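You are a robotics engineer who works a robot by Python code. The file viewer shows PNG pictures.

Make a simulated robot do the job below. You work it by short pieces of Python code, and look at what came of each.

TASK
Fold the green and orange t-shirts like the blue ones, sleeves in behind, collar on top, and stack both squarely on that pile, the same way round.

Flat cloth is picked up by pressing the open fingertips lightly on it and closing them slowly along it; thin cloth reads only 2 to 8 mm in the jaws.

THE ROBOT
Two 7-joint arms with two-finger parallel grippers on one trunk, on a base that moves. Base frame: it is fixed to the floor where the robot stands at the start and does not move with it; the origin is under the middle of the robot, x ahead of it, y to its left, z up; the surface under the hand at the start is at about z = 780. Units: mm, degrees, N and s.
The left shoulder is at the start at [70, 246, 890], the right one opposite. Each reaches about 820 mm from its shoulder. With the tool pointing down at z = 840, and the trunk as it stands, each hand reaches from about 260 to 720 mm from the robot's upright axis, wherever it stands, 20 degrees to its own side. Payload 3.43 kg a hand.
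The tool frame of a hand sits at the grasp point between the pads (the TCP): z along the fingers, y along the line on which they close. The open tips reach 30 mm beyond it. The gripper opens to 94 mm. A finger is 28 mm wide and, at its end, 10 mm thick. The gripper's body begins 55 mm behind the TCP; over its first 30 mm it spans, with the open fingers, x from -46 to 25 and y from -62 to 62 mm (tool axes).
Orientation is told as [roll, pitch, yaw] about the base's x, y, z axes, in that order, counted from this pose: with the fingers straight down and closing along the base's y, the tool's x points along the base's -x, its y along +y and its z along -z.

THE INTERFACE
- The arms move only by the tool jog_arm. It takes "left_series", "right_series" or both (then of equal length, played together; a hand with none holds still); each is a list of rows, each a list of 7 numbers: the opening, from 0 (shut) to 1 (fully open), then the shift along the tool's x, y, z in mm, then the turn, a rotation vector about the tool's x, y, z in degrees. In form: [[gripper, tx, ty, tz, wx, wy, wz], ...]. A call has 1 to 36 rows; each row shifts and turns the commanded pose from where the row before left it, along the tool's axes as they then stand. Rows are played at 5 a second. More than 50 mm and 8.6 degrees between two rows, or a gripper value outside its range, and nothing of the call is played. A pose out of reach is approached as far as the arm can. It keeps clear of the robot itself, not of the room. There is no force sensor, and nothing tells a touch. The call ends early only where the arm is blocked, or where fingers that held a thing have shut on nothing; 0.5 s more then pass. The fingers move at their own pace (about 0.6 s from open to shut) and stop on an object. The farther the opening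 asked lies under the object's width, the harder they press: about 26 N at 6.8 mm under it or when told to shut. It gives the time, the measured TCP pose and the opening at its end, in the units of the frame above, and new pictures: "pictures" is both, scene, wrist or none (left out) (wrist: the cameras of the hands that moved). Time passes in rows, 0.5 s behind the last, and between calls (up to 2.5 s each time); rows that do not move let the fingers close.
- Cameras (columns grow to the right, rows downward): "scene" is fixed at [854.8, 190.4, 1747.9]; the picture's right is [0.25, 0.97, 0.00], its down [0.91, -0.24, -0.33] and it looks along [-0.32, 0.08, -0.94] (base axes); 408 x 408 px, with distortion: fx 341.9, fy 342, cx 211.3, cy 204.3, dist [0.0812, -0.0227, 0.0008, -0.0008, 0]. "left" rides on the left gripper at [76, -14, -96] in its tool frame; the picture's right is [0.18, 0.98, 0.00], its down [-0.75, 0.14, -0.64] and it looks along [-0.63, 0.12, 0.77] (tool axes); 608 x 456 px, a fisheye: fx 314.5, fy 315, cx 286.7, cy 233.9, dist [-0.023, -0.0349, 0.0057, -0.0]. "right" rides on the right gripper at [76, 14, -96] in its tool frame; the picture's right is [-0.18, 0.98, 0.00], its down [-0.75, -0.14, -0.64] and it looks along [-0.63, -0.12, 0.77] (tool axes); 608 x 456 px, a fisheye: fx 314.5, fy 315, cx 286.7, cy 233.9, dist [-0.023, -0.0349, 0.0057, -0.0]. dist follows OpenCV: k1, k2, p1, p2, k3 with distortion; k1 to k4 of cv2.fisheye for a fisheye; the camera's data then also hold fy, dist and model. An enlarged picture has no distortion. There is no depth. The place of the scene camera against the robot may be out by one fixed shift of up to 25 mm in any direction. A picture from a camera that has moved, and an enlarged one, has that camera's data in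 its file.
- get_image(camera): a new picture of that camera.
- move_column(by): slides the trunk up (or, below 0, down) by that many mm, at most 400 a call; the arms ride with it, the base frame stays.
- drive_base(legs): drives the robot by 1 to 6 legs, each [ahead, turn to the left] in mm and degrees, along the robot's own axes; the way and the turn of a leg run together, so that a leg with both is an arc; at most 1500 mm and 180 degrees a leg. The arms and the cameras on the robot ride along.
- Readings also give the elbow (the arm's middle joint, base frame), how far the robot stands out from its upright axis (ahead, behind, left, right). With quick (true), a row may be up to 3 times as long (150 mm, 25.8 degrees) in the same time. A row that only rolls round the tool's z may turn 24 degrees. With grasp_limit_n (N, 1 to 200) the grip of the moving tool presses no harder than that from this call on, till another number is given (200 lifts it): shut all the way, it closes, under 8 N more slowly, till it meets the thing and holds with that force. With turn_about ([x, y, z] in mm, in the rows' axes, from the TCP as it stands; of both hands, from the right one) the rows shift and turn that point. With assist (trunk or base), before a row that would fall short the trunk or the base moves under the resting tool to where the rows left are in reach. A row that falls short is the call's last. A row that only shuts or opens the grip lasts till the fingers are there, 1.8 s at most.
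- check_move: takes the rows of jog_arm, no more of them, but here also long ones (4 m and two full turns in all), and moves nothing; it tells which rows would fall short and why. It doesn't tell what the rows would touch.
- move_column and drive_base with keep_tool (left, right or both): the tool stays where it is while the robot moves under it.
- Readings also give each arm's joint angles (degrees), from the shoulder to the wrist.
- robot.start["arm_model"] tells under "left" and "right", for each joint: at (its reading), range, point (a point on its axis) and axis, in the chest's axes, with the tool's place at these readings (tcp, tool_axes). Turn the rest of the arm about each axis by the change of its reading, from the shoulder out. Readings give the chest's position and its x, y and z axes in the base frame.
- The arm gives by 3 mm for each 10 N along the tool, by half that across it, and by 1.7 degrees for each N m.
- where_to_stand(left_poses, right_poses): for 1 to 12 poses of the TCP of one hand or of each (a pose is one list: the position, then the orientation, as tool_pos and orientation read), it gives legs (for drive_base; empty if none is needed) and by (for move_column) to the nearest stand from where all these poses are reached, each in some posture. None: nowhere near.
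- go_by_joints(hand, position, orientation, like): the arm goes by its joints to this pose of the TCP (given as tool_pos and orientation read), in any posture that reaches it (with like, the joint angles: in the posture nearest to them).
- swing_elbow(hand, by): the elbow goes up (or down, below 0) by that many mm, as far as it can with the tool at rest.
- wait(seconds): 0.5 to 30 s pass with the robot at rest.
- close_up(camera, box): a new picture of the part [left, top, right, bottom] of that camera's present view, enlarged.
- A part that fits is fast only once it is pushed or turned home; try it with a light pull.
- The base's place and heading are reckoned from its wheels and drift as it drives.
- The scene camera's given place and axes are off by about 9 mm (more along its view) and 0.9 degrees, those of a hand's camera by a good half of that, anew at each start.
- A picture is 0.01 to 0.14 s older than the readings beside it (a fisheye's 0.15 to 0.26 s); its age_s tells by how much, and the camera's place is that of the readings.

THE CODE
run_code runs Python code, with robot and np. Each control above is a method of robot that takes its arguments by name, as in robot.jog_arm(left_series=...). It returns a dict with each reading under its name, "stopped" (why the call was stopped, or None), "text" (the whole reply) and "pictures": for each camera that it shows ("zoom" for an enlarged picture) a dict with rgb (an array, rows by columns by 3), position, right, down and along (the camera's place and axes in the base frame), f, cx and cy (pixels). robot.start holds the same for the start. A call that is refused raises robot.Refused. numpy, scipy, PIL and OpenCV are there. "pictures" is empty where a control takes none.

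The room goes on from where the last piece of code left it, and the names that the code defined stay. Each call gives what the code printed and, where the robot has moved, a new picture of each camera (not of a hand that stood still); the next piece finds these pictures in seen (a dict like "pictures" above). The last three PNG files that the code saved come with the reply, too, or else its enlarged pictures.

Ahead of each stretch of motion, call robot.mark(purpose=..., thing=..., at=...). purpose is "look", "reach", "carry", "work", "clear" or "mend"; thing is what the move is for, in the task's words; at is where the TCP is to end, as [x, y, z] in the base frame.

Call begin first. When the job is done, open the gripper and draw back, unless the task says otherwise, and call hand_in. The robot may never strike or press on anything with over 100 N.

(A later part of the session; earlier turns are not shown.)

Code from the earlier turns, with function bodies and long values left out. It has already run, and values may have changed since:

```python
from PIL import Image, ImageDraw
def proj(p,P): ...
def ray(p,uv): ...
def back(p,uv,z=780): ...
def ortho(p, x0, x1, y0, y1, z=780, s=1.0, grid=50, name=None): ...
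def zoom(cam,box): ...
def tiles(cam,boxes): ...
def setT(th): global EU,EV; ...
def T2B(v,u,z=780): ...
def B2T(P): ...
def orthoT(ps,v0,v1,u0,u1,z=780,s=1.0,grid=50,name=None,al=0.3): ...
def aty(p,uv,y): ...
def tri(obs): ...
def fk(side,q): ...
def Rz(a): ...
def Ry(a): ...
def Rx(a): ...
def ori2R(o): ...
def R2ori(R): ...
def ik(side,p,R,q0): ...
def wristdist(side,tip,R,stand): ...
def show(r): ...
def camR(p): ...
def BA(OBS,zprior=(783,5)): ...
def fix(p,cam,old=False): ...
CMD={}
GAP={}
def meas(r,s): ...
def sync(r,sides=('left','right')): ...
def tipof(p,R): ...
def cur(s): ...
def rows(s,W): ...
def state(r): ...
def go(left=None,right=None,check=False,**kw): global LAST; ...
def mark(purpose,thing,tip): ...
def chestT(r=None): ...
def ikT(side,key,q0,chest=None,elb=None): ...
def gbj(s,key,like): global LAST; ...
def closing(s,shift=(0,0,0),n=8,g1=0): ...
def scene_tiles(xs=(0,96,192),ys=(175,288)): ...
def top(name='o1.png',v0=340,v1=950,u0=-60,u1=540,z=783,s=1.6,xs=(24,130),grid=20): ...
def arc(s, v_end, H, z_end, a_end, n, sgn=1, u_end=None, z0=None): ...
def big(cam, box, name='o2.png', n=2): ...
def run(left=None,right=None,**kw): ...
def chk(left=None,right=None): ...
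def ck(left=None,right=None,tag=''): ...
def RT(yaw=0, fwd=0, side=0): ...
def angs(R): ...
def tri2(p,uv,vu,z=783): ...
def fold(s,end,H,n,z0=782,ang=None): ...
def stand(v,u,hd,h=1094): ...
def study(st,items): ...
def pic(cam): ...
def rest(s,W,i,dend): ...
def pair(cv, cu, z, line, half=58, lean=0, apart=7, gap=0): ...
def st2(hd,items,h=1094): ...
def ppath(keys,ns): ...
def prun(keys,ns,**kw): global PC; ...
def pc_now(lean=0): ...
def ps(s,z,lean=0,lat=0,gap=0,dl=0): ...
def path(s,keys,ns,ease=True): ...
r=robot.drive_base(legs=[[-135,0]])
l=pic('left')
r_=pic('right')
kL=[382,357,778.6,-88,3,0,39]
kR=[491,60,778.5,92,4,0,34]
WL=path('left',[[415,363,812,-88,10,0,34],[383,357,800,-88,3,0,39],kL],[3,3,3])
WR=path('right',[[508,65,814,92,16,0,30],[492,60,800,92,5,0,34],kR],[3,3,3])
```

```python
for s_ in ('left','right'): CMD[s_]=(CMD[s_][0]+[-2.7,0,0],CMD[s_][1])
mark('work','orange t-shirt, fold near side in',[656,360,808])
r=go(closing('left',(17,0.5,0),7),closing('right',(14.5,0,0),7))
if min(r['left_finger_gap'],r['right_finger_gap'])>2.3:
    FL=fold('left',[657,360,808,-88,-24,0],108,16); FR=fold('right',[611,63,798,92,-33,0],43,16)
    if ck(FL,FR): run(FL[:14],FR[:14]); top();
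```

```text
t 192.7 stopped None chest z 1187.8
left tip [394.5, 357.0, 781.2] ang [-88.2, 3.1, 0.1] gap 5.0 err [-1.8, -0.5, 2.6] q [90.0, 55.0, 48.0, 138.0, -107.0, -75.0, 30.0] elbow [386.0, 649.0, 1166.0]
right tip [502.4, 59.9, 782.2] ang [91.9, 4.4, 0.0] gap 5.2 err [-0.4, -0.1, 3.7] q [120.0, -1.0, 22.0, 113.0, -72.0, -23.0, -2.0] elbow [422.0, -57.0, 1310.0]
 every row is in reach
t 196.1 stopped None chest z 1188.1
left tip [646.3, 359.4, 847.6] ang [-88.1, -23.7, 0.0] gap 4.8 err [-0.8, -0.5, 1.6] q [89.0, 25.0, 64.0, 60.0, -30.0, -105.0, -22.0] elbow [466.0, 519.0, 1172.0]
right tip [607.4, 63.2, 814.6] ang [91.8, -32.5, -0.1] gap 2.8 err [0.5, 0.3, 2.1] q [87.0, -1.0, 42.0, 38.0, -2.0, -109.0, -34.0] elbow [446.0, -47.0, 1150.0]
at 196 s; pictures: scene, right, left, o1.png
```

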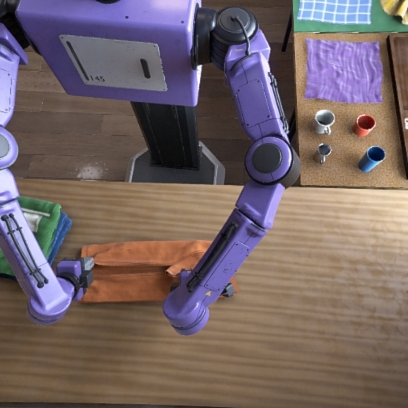

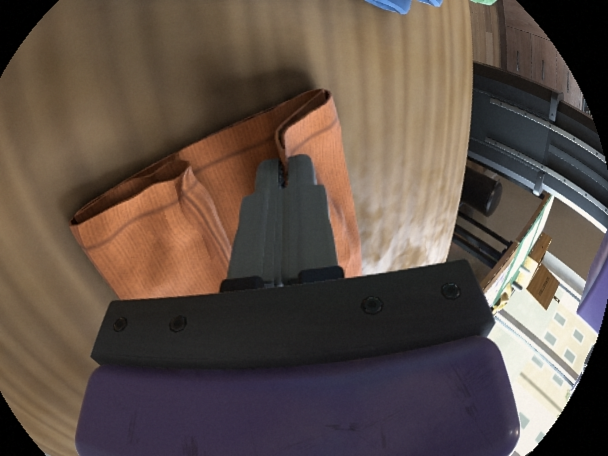

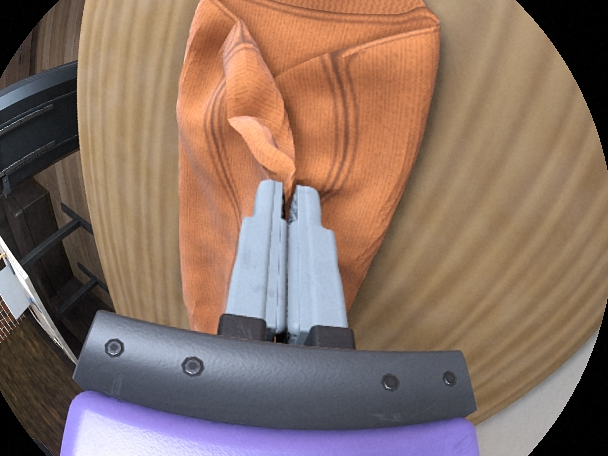

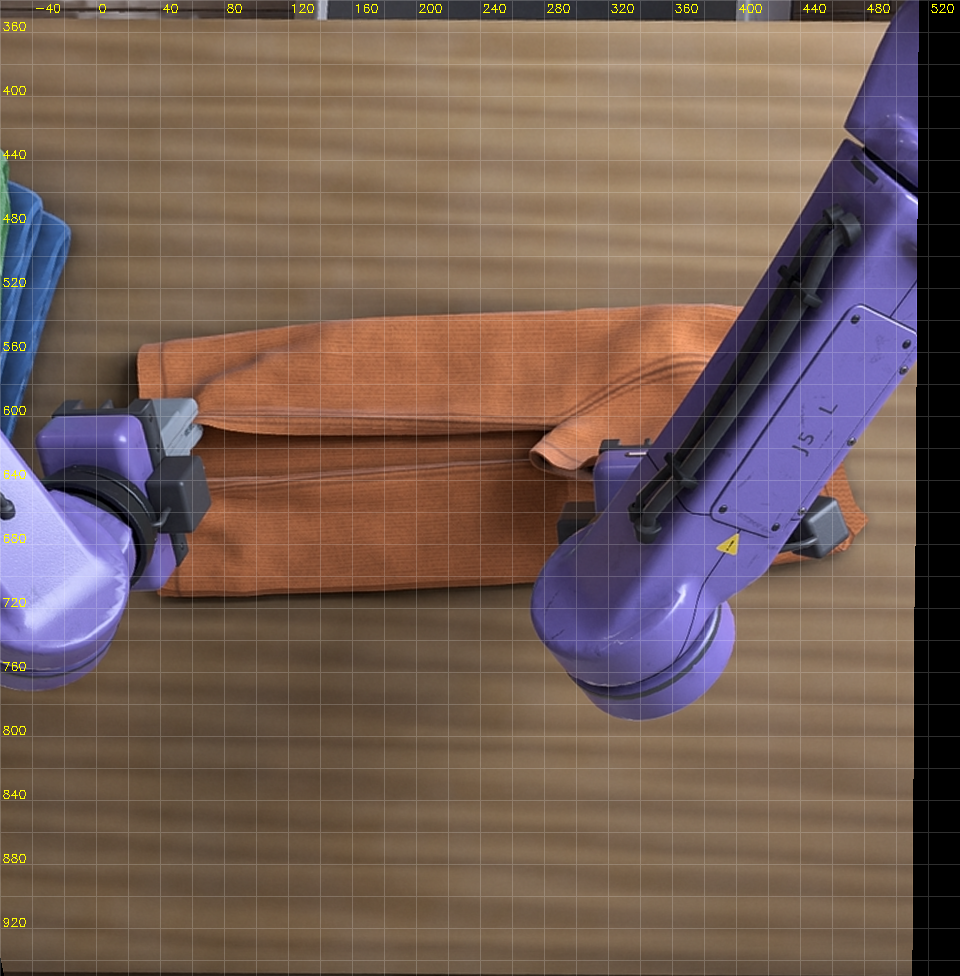

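```python
FR2=FR[14:].copy(); FR2[:,0]=[607,607]
run(FL[14:],FR2)
hemI=[('hem','left',[692,52,782,-178,-7,7]),('hem','right',[582,48,782,2,6,7])]
apex=[('apex','left',[682,245,958,-178,-7,-8]),('apex','right',[570,242,958,2,6,-8])]
endI=[('end','left',[672,436,812,-178,-7,-25]),('end','right',[560,432,812,2,6,-25]),('end+','right',[560,455,824,2,6,-18]),('fold','left',[680,265,786,-178,-8,11]),('fold','right',[565,262,786,2,6,11])]
for st in [(225,180,-12,1188)]:
    print(st); study(stand(*st),hemI+apex)
for st in [(225,180,24,1188),(225,180,28,1188)]:
    print(st); study(stand(*st),apex+endI)
```

```text
t 197.0 stopped None chest z 1188.1
left tip [657.3, 360.0, 809.4] ang [-88.1, -23.8, 0.0] gap 4.8 err [0.3, -0.0, 1.4] q [84.0, 20.0, 64.0, 50.0, -31.0, -103.0, -28.0] elbow [470.0, 496.0, 1147.0]
right tip [607.5, 63.3, 800.0] ang [91.8, -32.9, -0.1] gap 2.8 err [0.5, 0.3, 2.0] q [84.0, -3.0, 42.0, 33.0, -1.0, -111.0, -35.0] elbow [443.0, -38.0, 1134.0]
(225, 180, -12, 1188)
   hem left [78, 0, 73, 62, -60, -93, -76] 0.0 [614.0, 321.0, 1119.0]
   hem right [105, 18, 41, 116, -93, -43, 97] 0.0 [498.0, -205.0, 1240.0]
   apex left [116, 51, 59, 115, -46, -81, -87] 0.0 [573.0, 570.0, 1263.0]
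   apex right [107, -11, 78, 96, -51, -98, 120] 0.0 [522.0, -51.0, 1263.0]
(225, 180, 24, 1188)
   apex left [96, -3, 80, 71, -41, -97, -100] 0.0 [469.0, 508.0, 1213.0]
   apex right [133, 19, 53, 128, -47, -74, 131] 0.0 [618.0, 6.0, 1366.0]
   end left [73, 25, 85, 70, -49, -86, -137] 0.0 [390.0, 627.0, 1107.0]
   end right [72, -21, 77, 51, -57, -125, 142] 0.0 [560.0, 203.0, 1102.0]
   end+ right [78, -20, 74, 55, -58, -114, 138] 0.0 [571.0, 202.0, 1126.0]
   fold left [70, -17, 80, 49, -70, -107, -99] 0.0 [464.0, 432.0, 1093.0]
   fold right [99, 26, 46, 126, -109, -57, 150] 0.0 [679.0, -4.0, 1210.0]
(225, 180, 28, 1188)
   apex left [94, -10, 82, 65, -41, -100, -102] 0.0 [455.0, 494.0, 1205.0]
   apex right [134, 23, 51, 131, -48, -74, 134] 0.0 [631.0, 10.0, 1367.0]
   end left [73, 17, 87, 63, -48, -89, -138] 0.0 [383.0, 610.0, 1102.0]
   end right [81, -17, 67, 58, -48, -115, 141] 0.0 [584.0, 216.0, 1133.0]
   end+ right [83, -15, 70, 62, -54, -109, 139] 0.0 [593.0, 211.0, 1143.0]
   fold left [64, -21, 90, 46, -81, -113, -101] 8.0 [438.0, 423.0, 1073.0]
   fold right [99, 31, 44, 129, -112, -59, 153] 0.0 [693.0, 2.0, 1207.0]
at 197 s; pictures: scene, right, left
```

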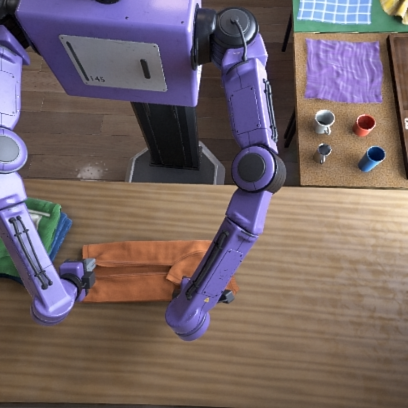

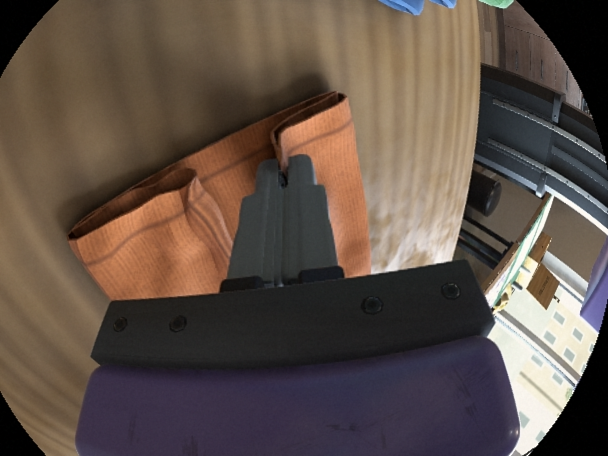

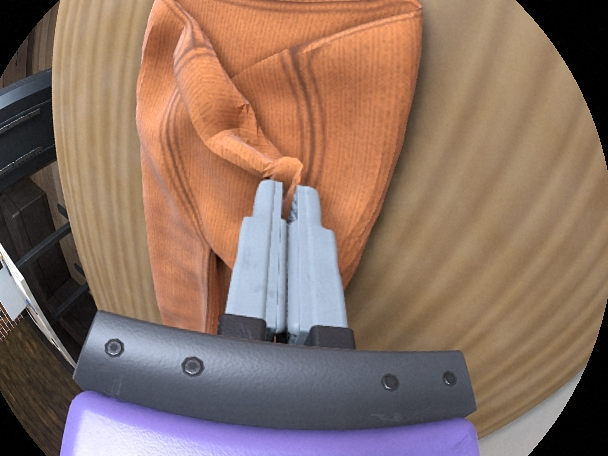

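```python
WL=path('left',[[658,360,809,-88,-24,0,20],[682,362,817,-88,-16,0,24],[680,335,868,-108,-8,0,34],[592,218,890,-168,-7,5,38]],[2,2,4,10])
WR=path('right',[[608,63,800,92,-32,0,20],[630,64,809,92,-25,0,24],[626,60,846,70,-14,0,32],[584,48,870,3,6,6,38]],[2,2,4,10])
mark('reach','orange t-shirt, hem corners',[692,55,880])
if run(WL,WR):
    top('o2.png')
    r=robot.drive_base(legs=[[122,-9]],keep_tool='right'); LAST=r; state(r); print(r['robot x, y, heading'],chestT()[0]); sync(r)
```

```text
t 201.2 stopped None chest z 1188.5
left tip [591.6, 218.1, 891.4] ang [-167.8, -6.7, 5.1] gap 35.8 err [-0.4, 0.1, 1.4] q [92.0, 20.0, 74.0, 86.0, -52.0, -99.0, -69.0] elbow [474.0, 491.0, 1192.0]
right tip [584.1, 47.1, 871.3] ang [3.1, 6.0, 6.1] gap 38.8 err [0.1, -0.9, 1.3] q [133.0, 1.0, 17.0, 106.0, -15.0, -26.0, 29.0] elbow [390.0, -65.0, 1364.0]
t 204.9 stopped None chest z 1188.5
left tip [706.9, 123.7, 891.7] ang [-177.4, -6.0, 6.2] gap 35.8 err [114.9, -94.3, 1.7] q [93.0, 20.0, 74.0, 86.0, -51.0, -99.0, -70.0] elbow [634.0, 411.0, 1194.0]
right tip [581.1, 47.9, 872.2] ang [2.7, 6.0, 5.8] gap 38.8 err [-2.9, -0.1, 2.2] q [142.0, -12.0, 27.0, 123.0, -14.0, -14.0, 33.0] elbow [439.0, -50.0, 1395.0]
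[262.7, 111.5, -28.5] [ 220.87031316  178.80678053 1188.5       ]
at 205 s; pictures: scene, right, left, o2.png
```

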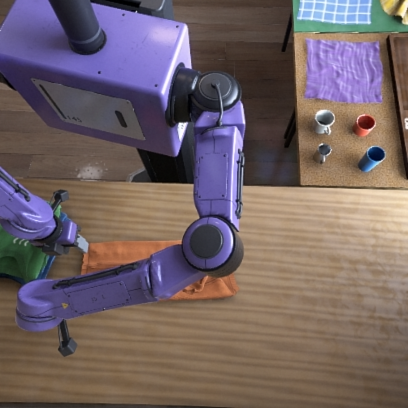

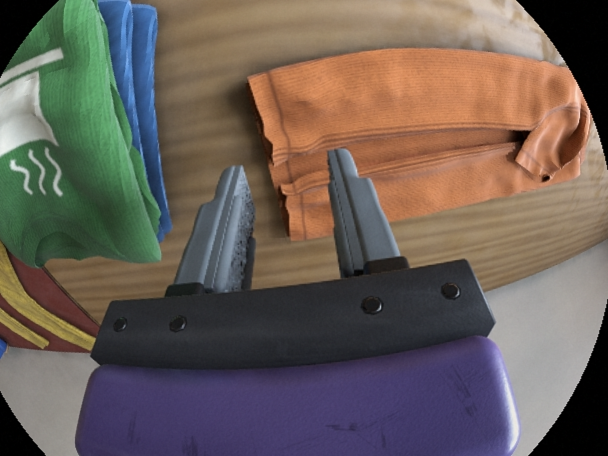

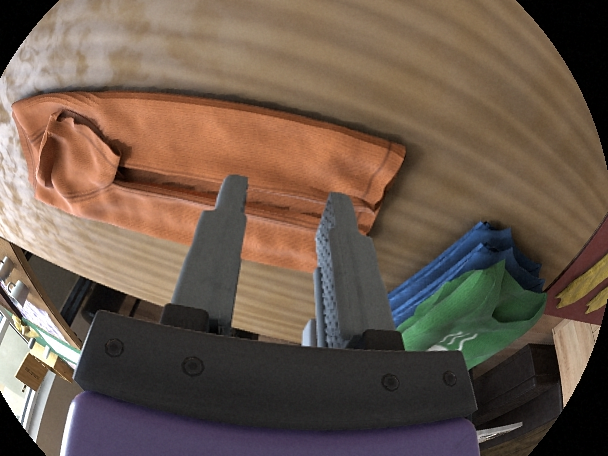

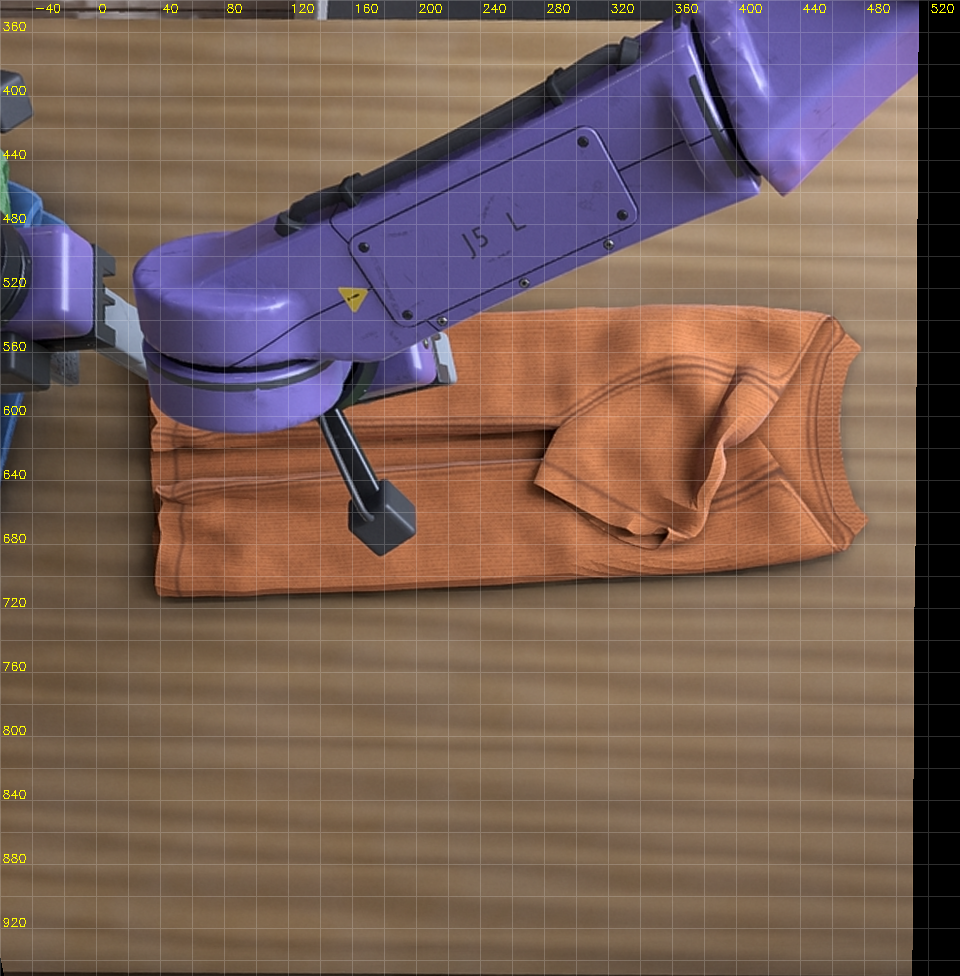

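```python
r=robot.wait(seconds=0.5); LAST=r; sync(r); state(r)
l=pic('left'); r_=pic('right')
Image.fromarray(np.hstack([orthoT([r_],520,760,-40,160,z=788,s=3,grid=20),orthoT([l],520,760,-40,160,z=788,s=3,grid=20)])).save('o1.png')
for nm,a,b in [('far',(290,240),(405,146))]:
    X,e=tri([(r_,a),(l,b)]); print(nm,B2T(X).round(1),e)
```

```text
t 205.4 stopped None chest z 1188.5
left tip [707.2, 123.8, 891.7] ang [-177.4, -6.0, 6.2] gap 35.8 err [0.0, 0.0, 0.0] q [93.0, 20.0, 74.0, 86.0, -51.0, -99.0, -70.0] elbow [634.0, 411.0, 1194.0]
right tip [581.2, 47.8, 872.1] ang [2.7, 6.0, 5.8] gap 38.8 err [0.0, 0.0, 0.0] q [142.0, -12.0, 27.0, 123.0, -14.0, -14.0, 33.0] elbow [439.0, -50.0, 1395.0]
far [709.7  43.3 788.2] [1.3, 1.3]
at 205 s; pictures: scene, o1.png
```

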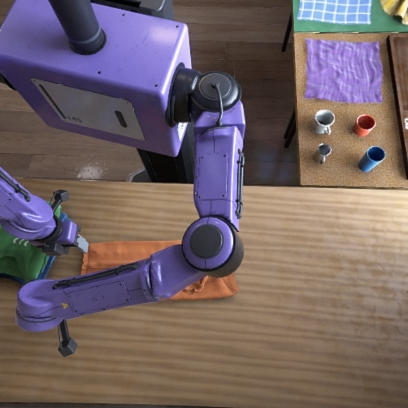

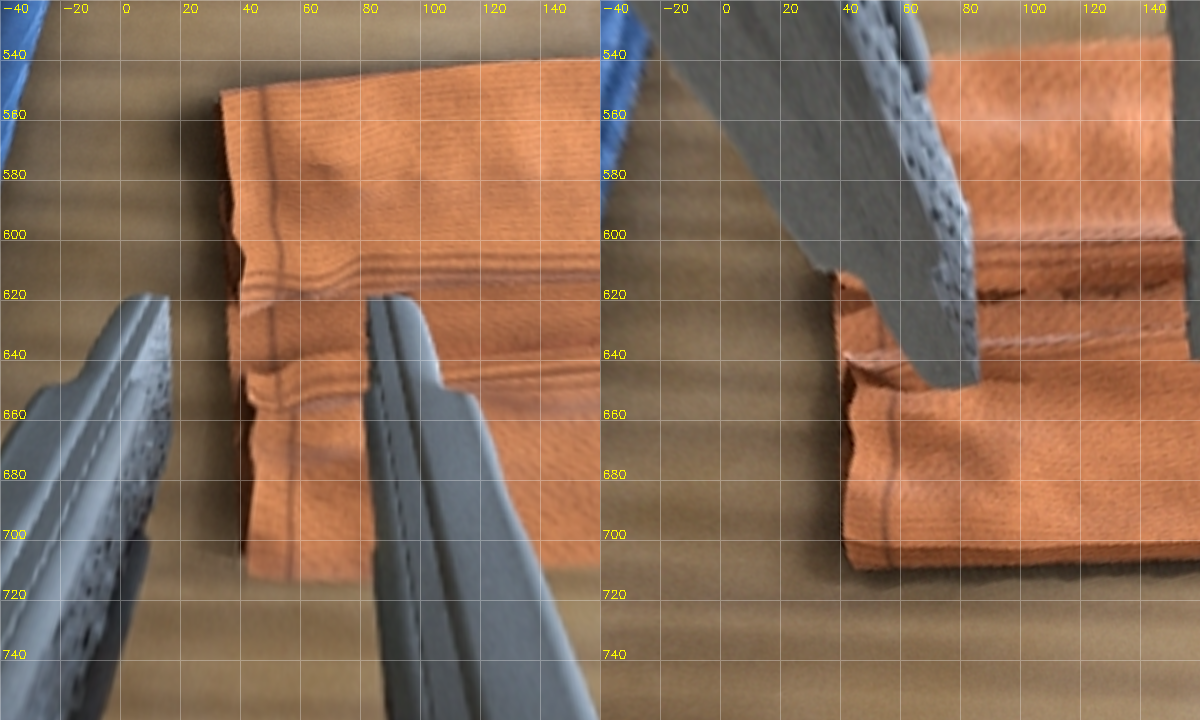

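```python
kL=[687,54,782,-176.5,-7,7,37]; kR=[573,47,782,3.5,6,7,37]
WL=path('left',[[692,70,850,-177,-7,7,37],kL],[4,5]); WR=path('right',[[577,47,835,3,6,7,37],kR],[4,5])
HL0=np.vstack([WL]); 
# try the whole of reach + lift in the check before deciding on the elbow
def preview(s,W,fn):
    keep=(CMD[s],GAP[s]); CMD[s]=rows(s,W)[1]; GAP[s]=0; out=fn(); CMD[s],GAP[s]=keep; return out
pl=preview('left',WL,lambda:fold('left',[663,447,812,-177,-7,-28],167,24,z0=784)); pr=preview('right',WR,lambda:fold('right',[549,441,812,3,6,-25],167,24,z0=784))
ok=ck(np.vstack([WL,pl[:12]]),np.vstack([WR,pr[:12]]))
mark('reach','orange t-shirt, hem corners',kL)
if not ok:
    r=robot.swing_elbow(hand='right',by=-110); LAST=r; state(r); ok=ck(np.vstack([WL,pl[:12]]),np.vstack([WR,pr[:12]]))
if ok and run(WL,WR):
    mark('work','orange t-shirt, pinch hem',kL)
    go(closing('left',(-1,13.5,0),7),closing('right',(-1,13.5,0),7))
    Za=fix(zoom('left',[200,100,380,280]),'left'); Zb=fix(zoom('right',[200,70,380,250]),'right')
```

```text
right hand would fall short: row 21 (row 21: the arm would meet the robot's body; short by 25.0 mm and 2.0 degrees; another posture of the arm reaches the last pose; with assist the robot looks for a place from which the rows are in reach)
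t 207.3 stopped None chest z 1188.4
left tip [707.1, 124.0, 891.7] ang [-177.4, -6.0, 6.2] gap 35.8 err [-0.1, 0.2, 0.0] q [93.0, 20.0, 74.0, 86.0, -51.0, -99.0, -70.0] elbow [634.0, 411.0, 1194.0]
right tip [581.9, 47.7, 872.4] ang [2.7, 6.0, 5.8] gap 38.8 err [0.8, -0.1, 0.3] q [114.0, 25.0, 50.0, 123.0, -77.0, -56.0, 91.0] elbow [462.0, -234.0, 1281.0]
 every row is in reach
t 209.5 stopped None chest z 1189.3
left tip [686.3, 53.3, 783.7] ang [-176.3, -7.0, 7.0] gap 35.5 err [-0.7, -0.7, 1.7] q [80.0, 1.0, 70.0, 64.0, -58.0, -90.0, -74.0] elbow [615.0, 321.0, 1129.0]
right tip [573.1, 47.0, 784.8] ang [3.6, 5.9, 6.7] gap 39.0 err [0.1, -0.0, 2.8] q [102.0, 21.0, 45.0, 117.0, -94.0, -48.0, 96.0] elbow [486.0, -221.0, 1226.0]
t 211.2 stopped None chest z 1188.3
left tip [685.1, 66.8, 783.3] ang [-176.3, -7.1, 6.9] gap 4.0 err [-0.9, -0.7, 1.3] q [80.0, 5.0, 70.0, 68.0, -60.0, -90.0, -74.0] elbow [620.0, 337.0, 1129.0]
right tip [571.8, 60.0, 784.4] ang [3.7, 6.0, 7.1] gap 7.0 err [-0.2, -0.5, 2.4] q [101.0, 19.0, 46.0, 116.0, -94.0, -48.0, 97.0] elbow [490.0, -212.0, 1224.0]
at 211 s; pictures: scene, right, left, 528_zoom.png, 529_zoom.png
```

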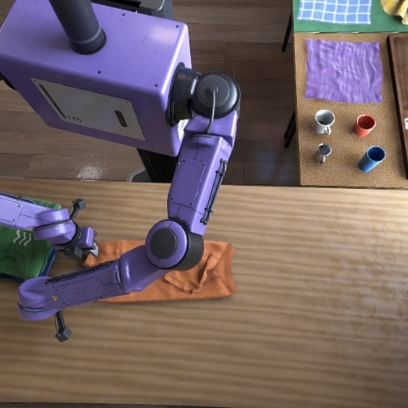

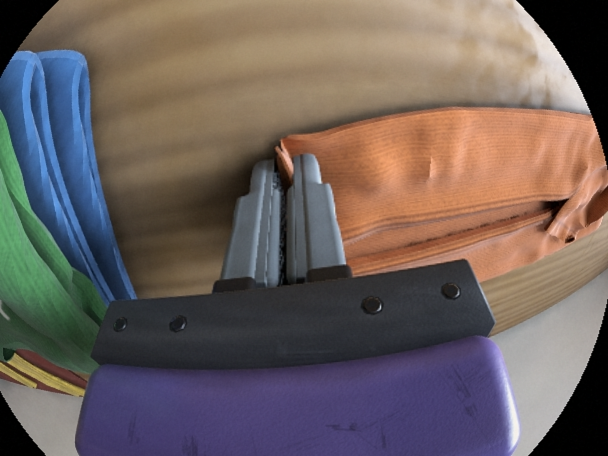

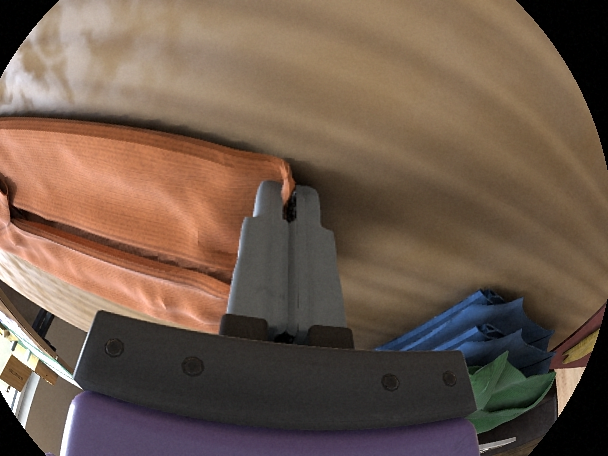

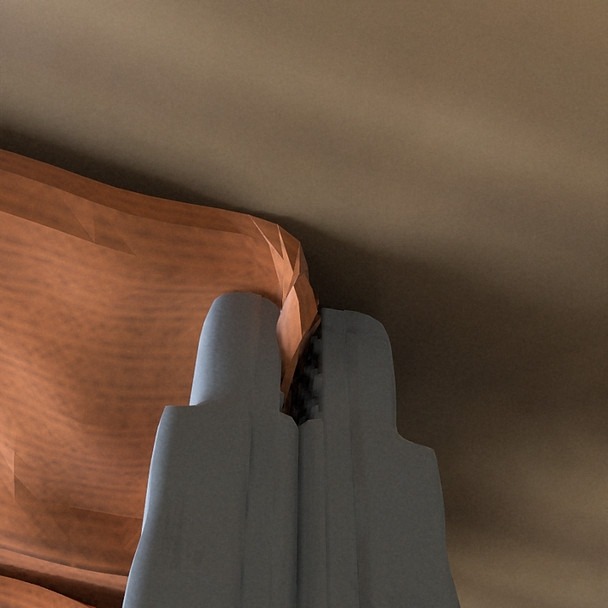

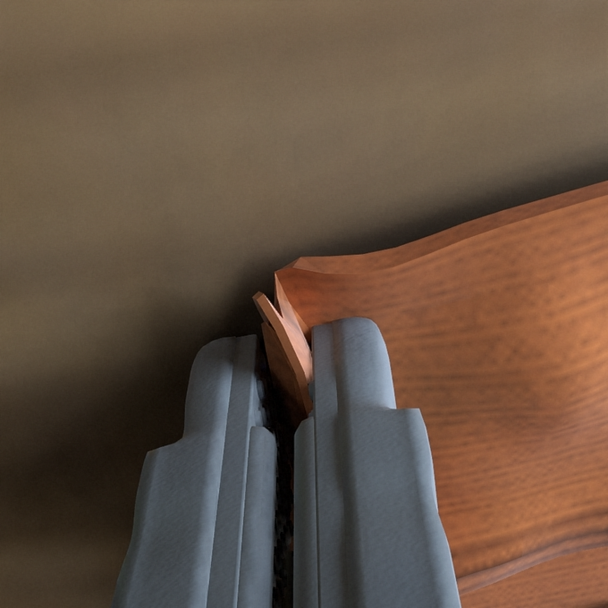

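```python
HL=fold('left',[663,437,812,-177,-7,-28],160,24,z0=784); HR=fold('right',[549,431,812,3,6,-25],160,24,z0=784)
mark('work','orange t-shirt, fold in half',HL[-1])
if run(HL[:12],HR[:12]):
    r=robot.drive_base(legs=[[0,36]],keep_tool='both'); LAST=r; state(r); print(r['robot x, y, heading'],chestT()[0]); sync(r)
    l=pic('left'); r_=pic('right')
    Za=fix(zoom('left',[40,30,240,230]),'left'); Zb=fix(zoom('right',[350,30,550,230]),'right')
    Image.fromarray(np.hstack([orthoT([r_,Zb],490,730,300,560,z=786,s=2.5,grid=20),orthoT([l,Za],490,730,300,560,z=786,s=2.5,grid=20)])).save('o1.png')
```

```text
t 214.2 stopped None chest z 1188.5
left tip [674.3, 252.6, 957.4] ang [-176.9, -7.0, -8.5] gap 3.8 err [-0.2, 0.3, -0.6] q [98.0, 58.0, 78.0, 117.0, -51.0, -93.0, -79.0] elbow [565.0, 591.0, 1208.0]
right tip [560.5, 245.7, 958.0] ang [3.5, 6.0, -7.3] gap 5.6 err [0.0, -0.0, 0.0] q [123.0, -16.0, 69.0, 96.0, -42.0, -80.0, 108.0] elbow [486.0, -22.0, 1326.0]
t 220.0 stopped None chest z 1188.5
left tip [675.3, 249.6, 957.8] ang [-177.0, -7.1, -8.9] gap 3.8 err [0.8, -2.7, -0.2] q [93.0, 0.0, 84.0, 74.0, -44.0, -100.0, -97.0] elbow [467.0, 521.0, 1200.0]
right tip [560.5, 243.3, 958.0] ang [3.2, 6.0, -7.3] gap 5.6 err [-0.0, -2.4, 0.0] q [136.0, 15.0, 51.0, 128.0, -45.0, -68.0, 127.0] elbow [597.0, 13.0, 1382.0]
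[258.5, 110.9, 7.0] [ 221.11769297  178.66965566 1188.5       ]
at 220 s; pictures: scene, right, left, o1.png
```

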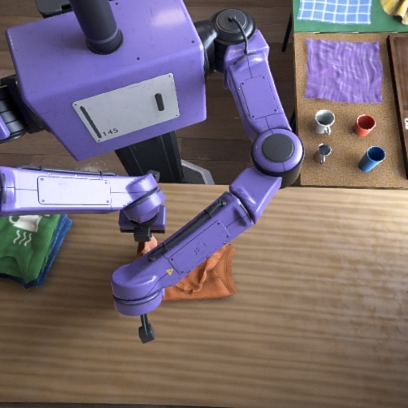

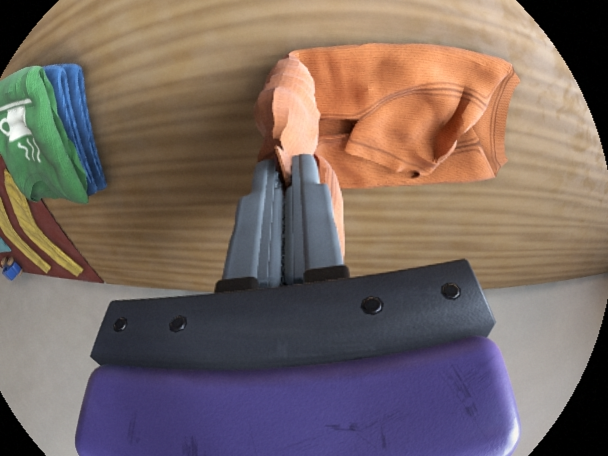

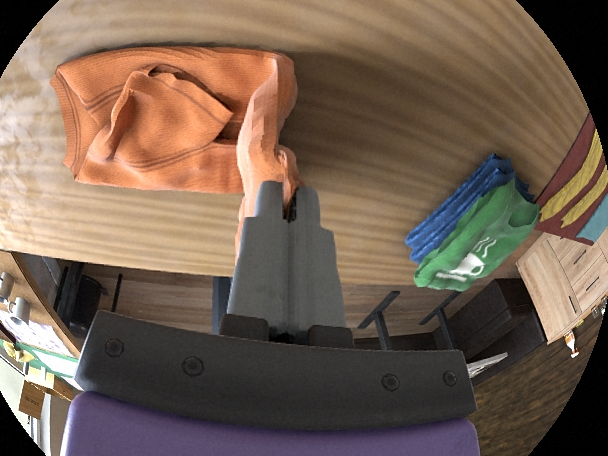

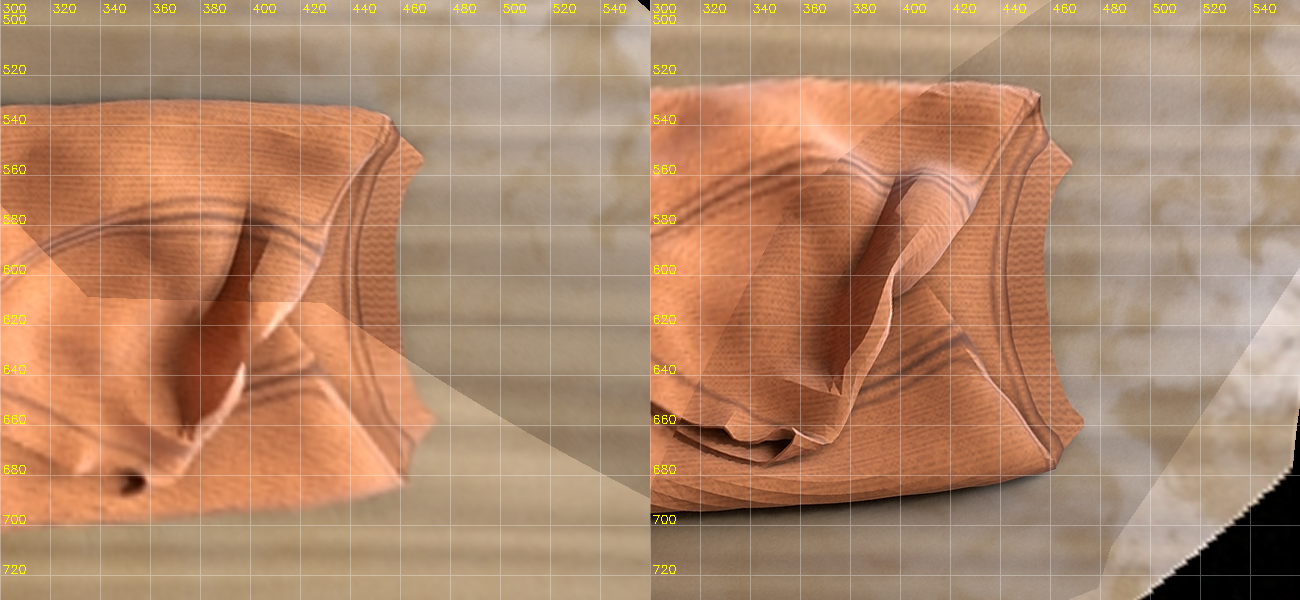

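```python
WL=rest('left',HL,12,[1,0,0]); WR=rest('right',HR,12,[1,0,0,0,0,0])
if not ck(WL,WR): WR=rest('right',HR,12,[1,0,0,0,0,8])
if run(WL,WR): top(u0=140,u1=540,v0=460,v1=780,s=3,z=795,xs=(100,180));
```

```text
every row is in reach
t 224.5 stopped None chest z 1188.2
left tip [663.9, 437.3, 811.9] ang [-177.2, -7.1, -27.8] gap 3.8 err [-0.1, 0.3, -0.1] q [75.0, 28.0, 82.0, 71.0, -44.0, -82.0, -140.0] elbow [386.0, 635.0, 1115.0]
right tip [550.0, 431.0, 813.4] ang [2.9, 6.2, -25.0] gap 5.5 err [0.0, -0.0, 1.4] q [75.0, -24.0, 72.0, 50.0, -53.0, -121.0, 140.0] elbow [550.0, 205.0, 1114.0]
at 224 s; pictures: scene, right, left, o1.png
```

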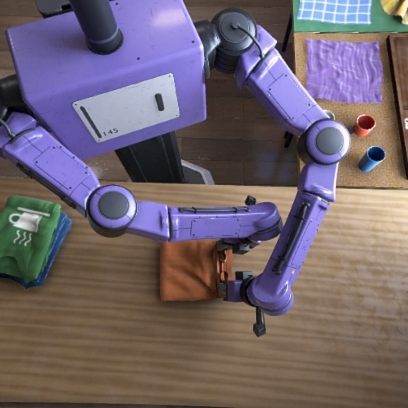

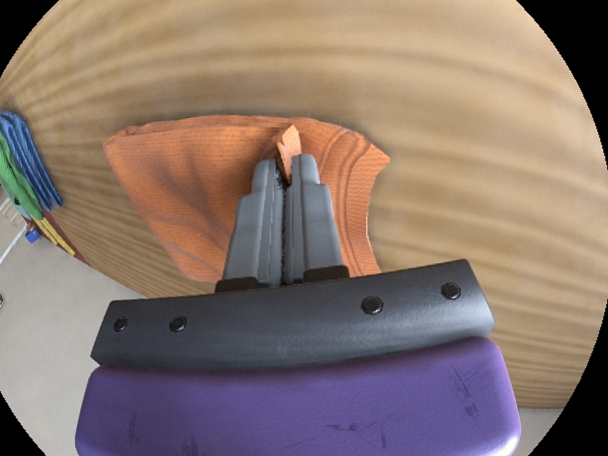

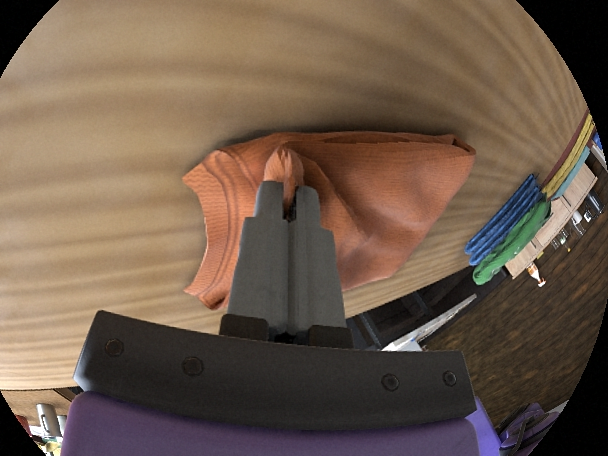

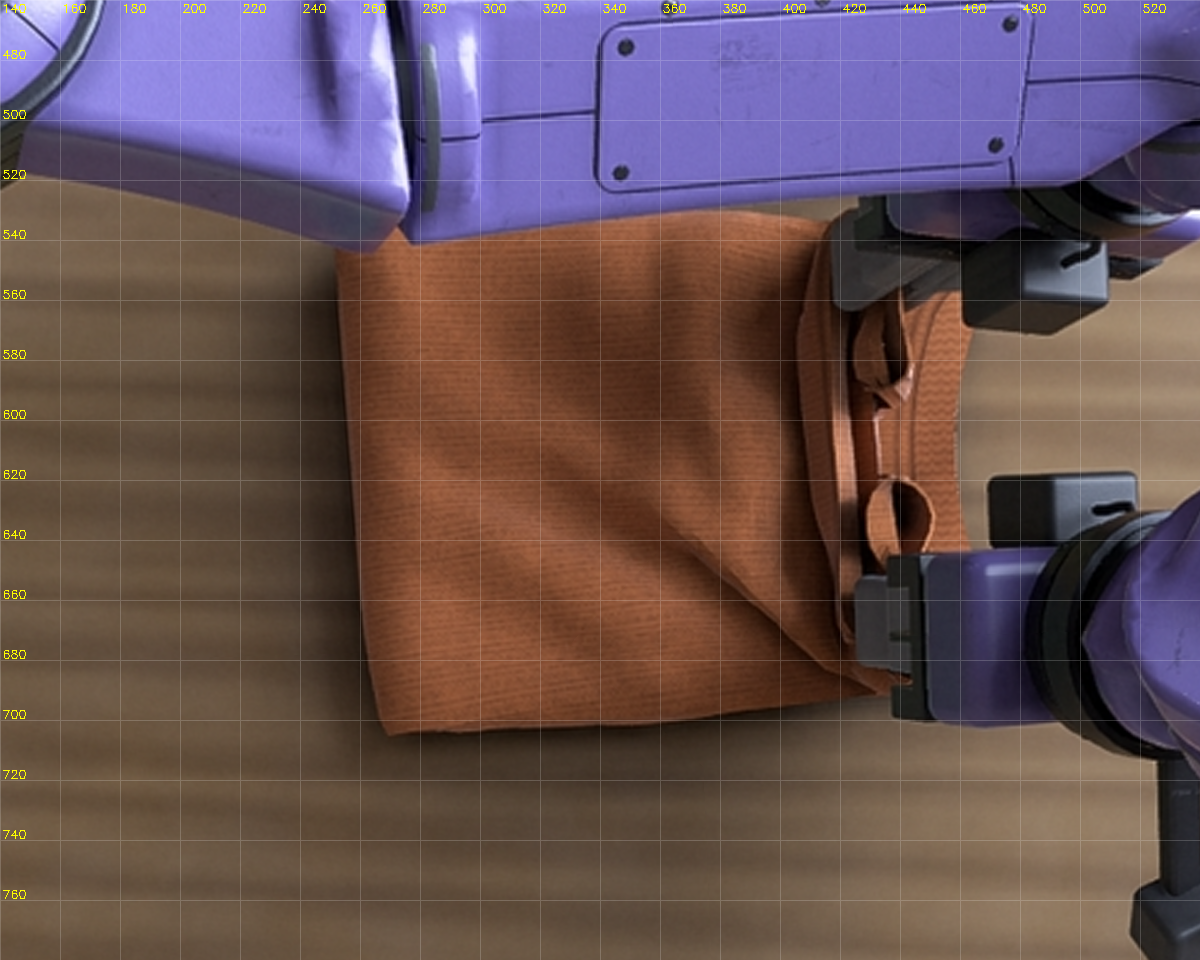

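```python
WL=path('left',[[664,438,815,-177,-7,-27,22],[663,458,824,-177,-7,-21,28],[665,440,875,-177,-7,-8,36],[680,276,880,-175,-7,8,46]],[2,2,3,7])
WR=path('right',[[550,432,815,3,6,-23,22],[549,452,824,3,6,-16,28],[551,434,875,3,6,-7,36],[565,266,880,5,6,8,46]],[2,2,3,7])
mark('reach','orange t-shirt, folded edge',WL[-1])
if run(WL,WR):
    l=pic('left'); r_=pic('right')
    Image.fromarray(np.hstack([orthoT([r_],500,740,200,500,z=795,s=2.2,grid=20),orthoT([l],500,740,200,500,z=795,s=2.2,grid=20)])).save('o1.png')
```

```text
t 228.6 stopped None chest z 1189.0
left tip [679.8, 276.8, 879.7] ang [-175.1, -7.0, 8.0] gap 44.9 err [-0.2, 0.8, -0.3] q [94.0, -10.0, 68.0, 65.0, -47.0, -99.0, -96.0] elbow [478.0, 471.0, 1196.0]
right tip [564.7, 266.6, 881.7] ang [4.7, 6.0, 8.0] gap 44.5 err [-0.3, 0.6, 1.7] q [82.0, 39.0, 80.0, 131.0, -86.0, -94.0, 141.0] elbow [665.0, -73.0, 1149.0]
at 229 s; pictures: scene, right, left, o1.png
```

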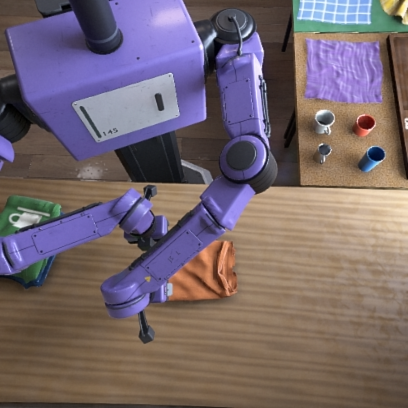

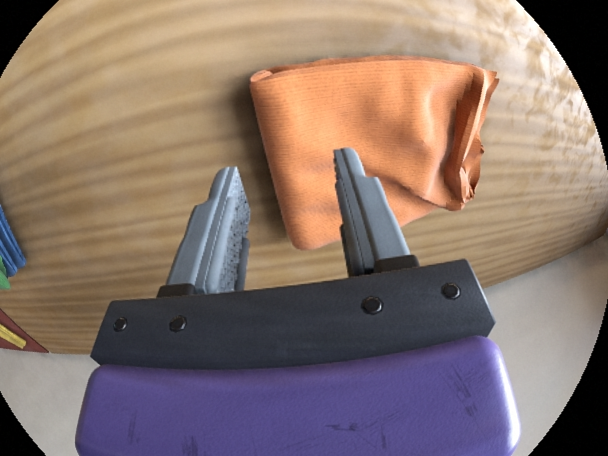

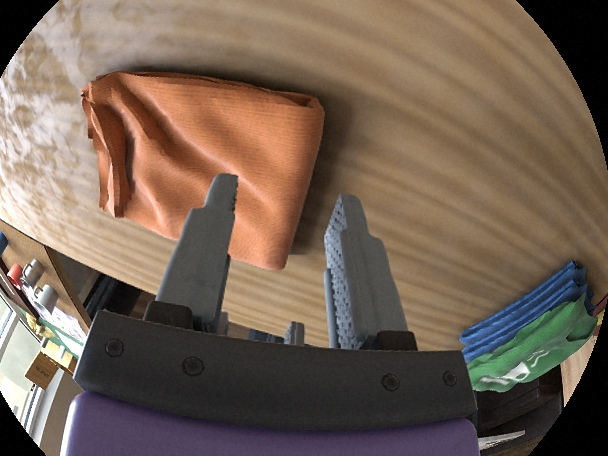

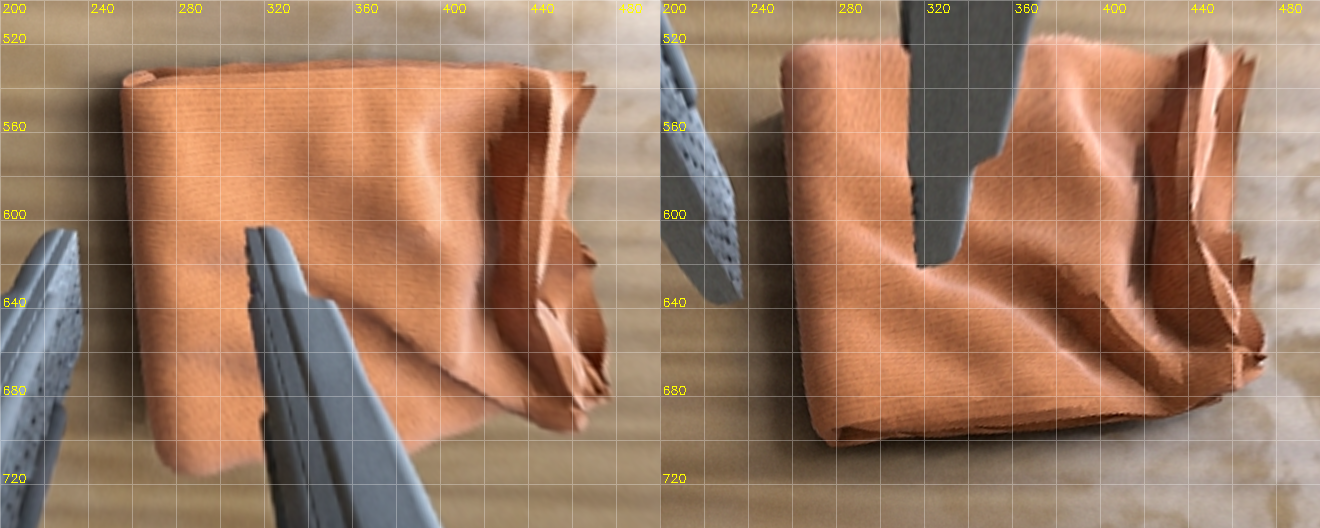

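```python
HALF=60
kL,kR=pair(616.5,275.5,786,4.3,half=HALF,lean=-11,gap=44); kR[2]-=1
mark('reach','orange t-shirt, folded edge',kL)
if run(path('left',[kL],[6]),path('right',[kR],[6])):
    mark('work','orange t-shirt, pinch folded edge',kL)
    go(closing('left',(-1,14,0),7),closing('right',(-1,14,0),7))
    Za=fix(zoom('left',[180,80,400,300]),'left'); Zb=fix(zoom('right',[180,50,400,270]),'right')
    PC=[615.5,289.5,787,4.3,-11,0]
    K=[[612,335,870,4.3,-8,0],[622,385,975,7,0,0],[668,430,1055,60,0,0],[705,485,1072,140,0,0]]
    ck(*ppath(K,[6,7,10,13]))
```

```text
t 230.3 stopped None chest z 1189.1
left tip [676.1, 280.7, 786.7] ang [-175.8, -7.7, 10.6] gap 44.9 err [-0.2, 0.7, 0.7] q [82.0, -15.0, 63.0, 55.0, -56.0, -94.0, -101.0] elbow [475.0, 444.0, 1137.0]
right tip [556.9, 271.8, 787.7] ang [4.4, 6.2, 11.2] gap 44.6 err [0.2, 0.8, 2.7] q [70.0, 37.0, 74.0, 124.0, -108.0, -82.0, 138.0] elbow [652.0, -71.0, 1095.0]
t 232.0 stopped None chest z 1188.7
left tip [674.8, 293.9, 787.7] ang [-175.7, -7.6, 10.7] gap 8.5 err [-0.5, -0.1, 1.7] q [83.0, -13.0, 63.0, 57.0, -56.0, -93.0, -101.0] elbow [476.0, 457.0, 1141.0]
right tip [555.4, 285.2, 788.1] ang [4.3, 6.6, 11.8] gap 7.4 err [-0.3, 0.2, 3.1] q [69.0, 35.0, 74.0, 122.0, -108.0, -83.0, 139.0] elbow [653.0, -59.0, 1090.0]
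 every row is in reach
at 232 s; pictures: scene, right, left, 555_zoom.png, 556_zoom.png
```

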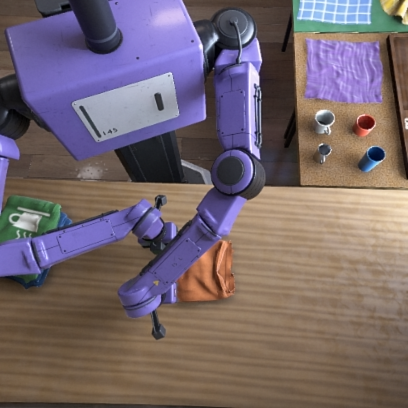

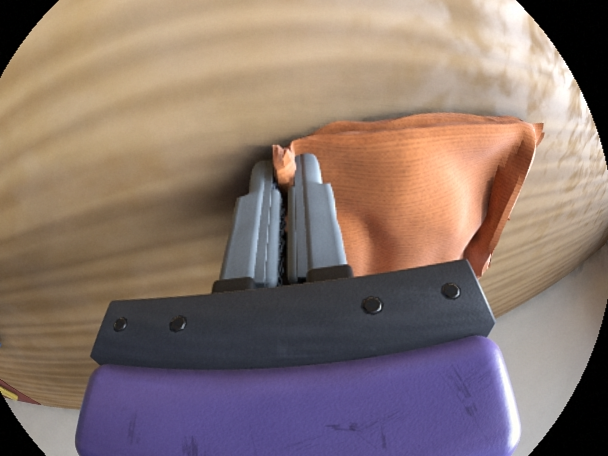

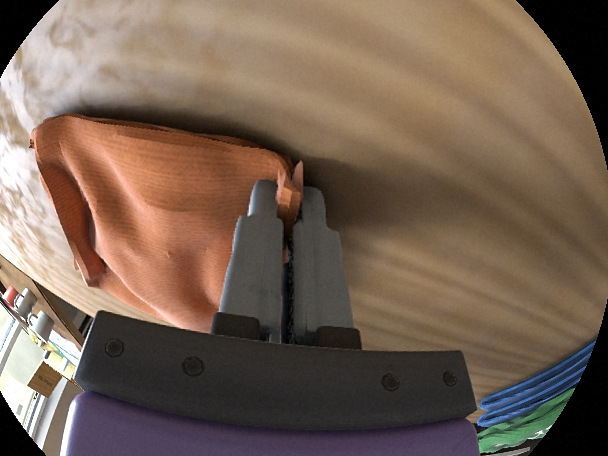

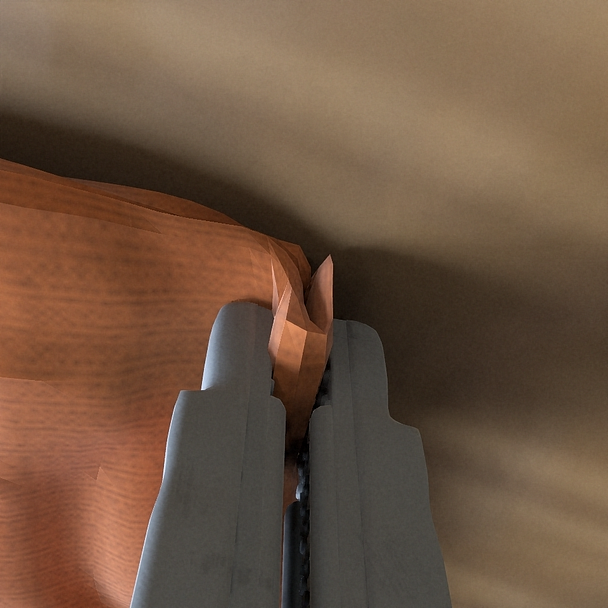

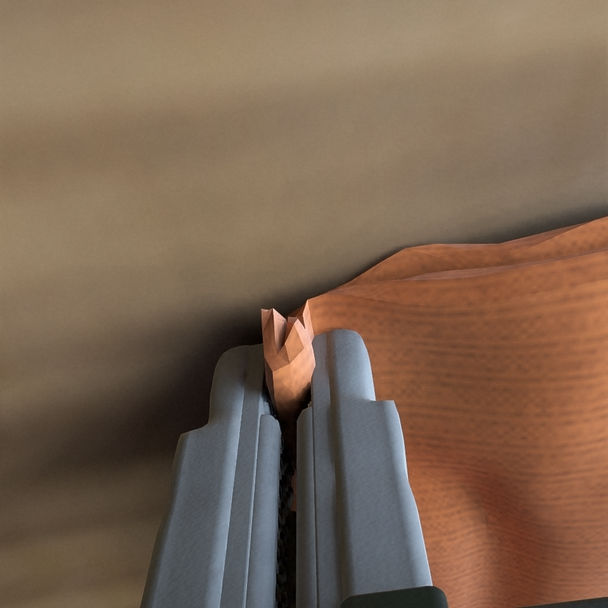

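```python
mark('carry','orange t-shirt',pair(692,-150,1072,77)[0])
if prun(K,[6,7,10,13]):
    print(LAST['stands out'])
    r=robot.drive_base(legs=[[0,-67]]); LAST=r; state(r)
    r=robot.wait(seconds=0.5); LAST=r; sync(r); print(r['robot x, y, heading'],chestT()[0]); print(pc_now())
    l=pic('left'); r_=pic('right')
    Image.fromarray(np.hstack([orthoT([r_],400,720,-290,30,z=848,s=2,grid=20),orthoT([l],400,720,-290,30,z=848,s=2,grid=20)])).save('o1.png')
    Image.fromarray(np.hstack([orthoT([r_],400,720,-290,30,z=812,s=2,grid=20),orthoT([l],400,720,-290,30,z=812,s=2,grid=20)])).save('o2.png')
```

```text
t 240.6 stopped None chest z 1186.4
left tip [659.3, 523.9, 1072.2] ang [-39.9, 5.4, -4.4] gap 7.7 err [0.3, 0.4, 0.2] q [136.0, 30.0, 45.0, 93.0, -25.0, -80.0, 1.0] elbow [321.0, 624.0, 1362.0]
right tip [751.0, 447.0, 1073.9] ang [140.2, -5.2, 4.5] gap 6.8 err [0.0, 0.6, 1.9] q [90.0, -6.0, 118.0, 42.0, -55.0, -134.0, -21.0] elbow [621.0, 144.0, 1199.0]
[660.0, 270.0, 450.0, 310.0]
t 244.1 stopped None chest z 1186.4
left tip [704.9, -97.6, 1072.0] ang [-108.0, -2.1, -6.6] gap 7.8 err [45.9, -621.1, 0.0] q [137.0, 30.0, 45.0, 93.0, -24.0, -80.0, 1.0] elbow [670.0, 253.0, 1363.0]
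right tip [667.9, -211.4, 1073.9] ang [71.6, 2.2, 6.5] gap 6.7 err [-83.1, -657.9, 1.9] q [90.0, -6.0, 118.0, 42.0, -55.0, -134.0, -20.0] elbow [338.0, -206.0, 1199.0]
[263.7, 108.9, -61.0] [ 221.37850775  178.84847304 1186.4       ]
([np.float64(686.5463768171074), np.float64(-154.50628878673206), np.float64(1072.9672797421167), np.float64(72.05289477100865), 0, 0], np.float64(59.868172650932515))
at 245 s; pictures: scene, right, left, o1.png, o2.png
```

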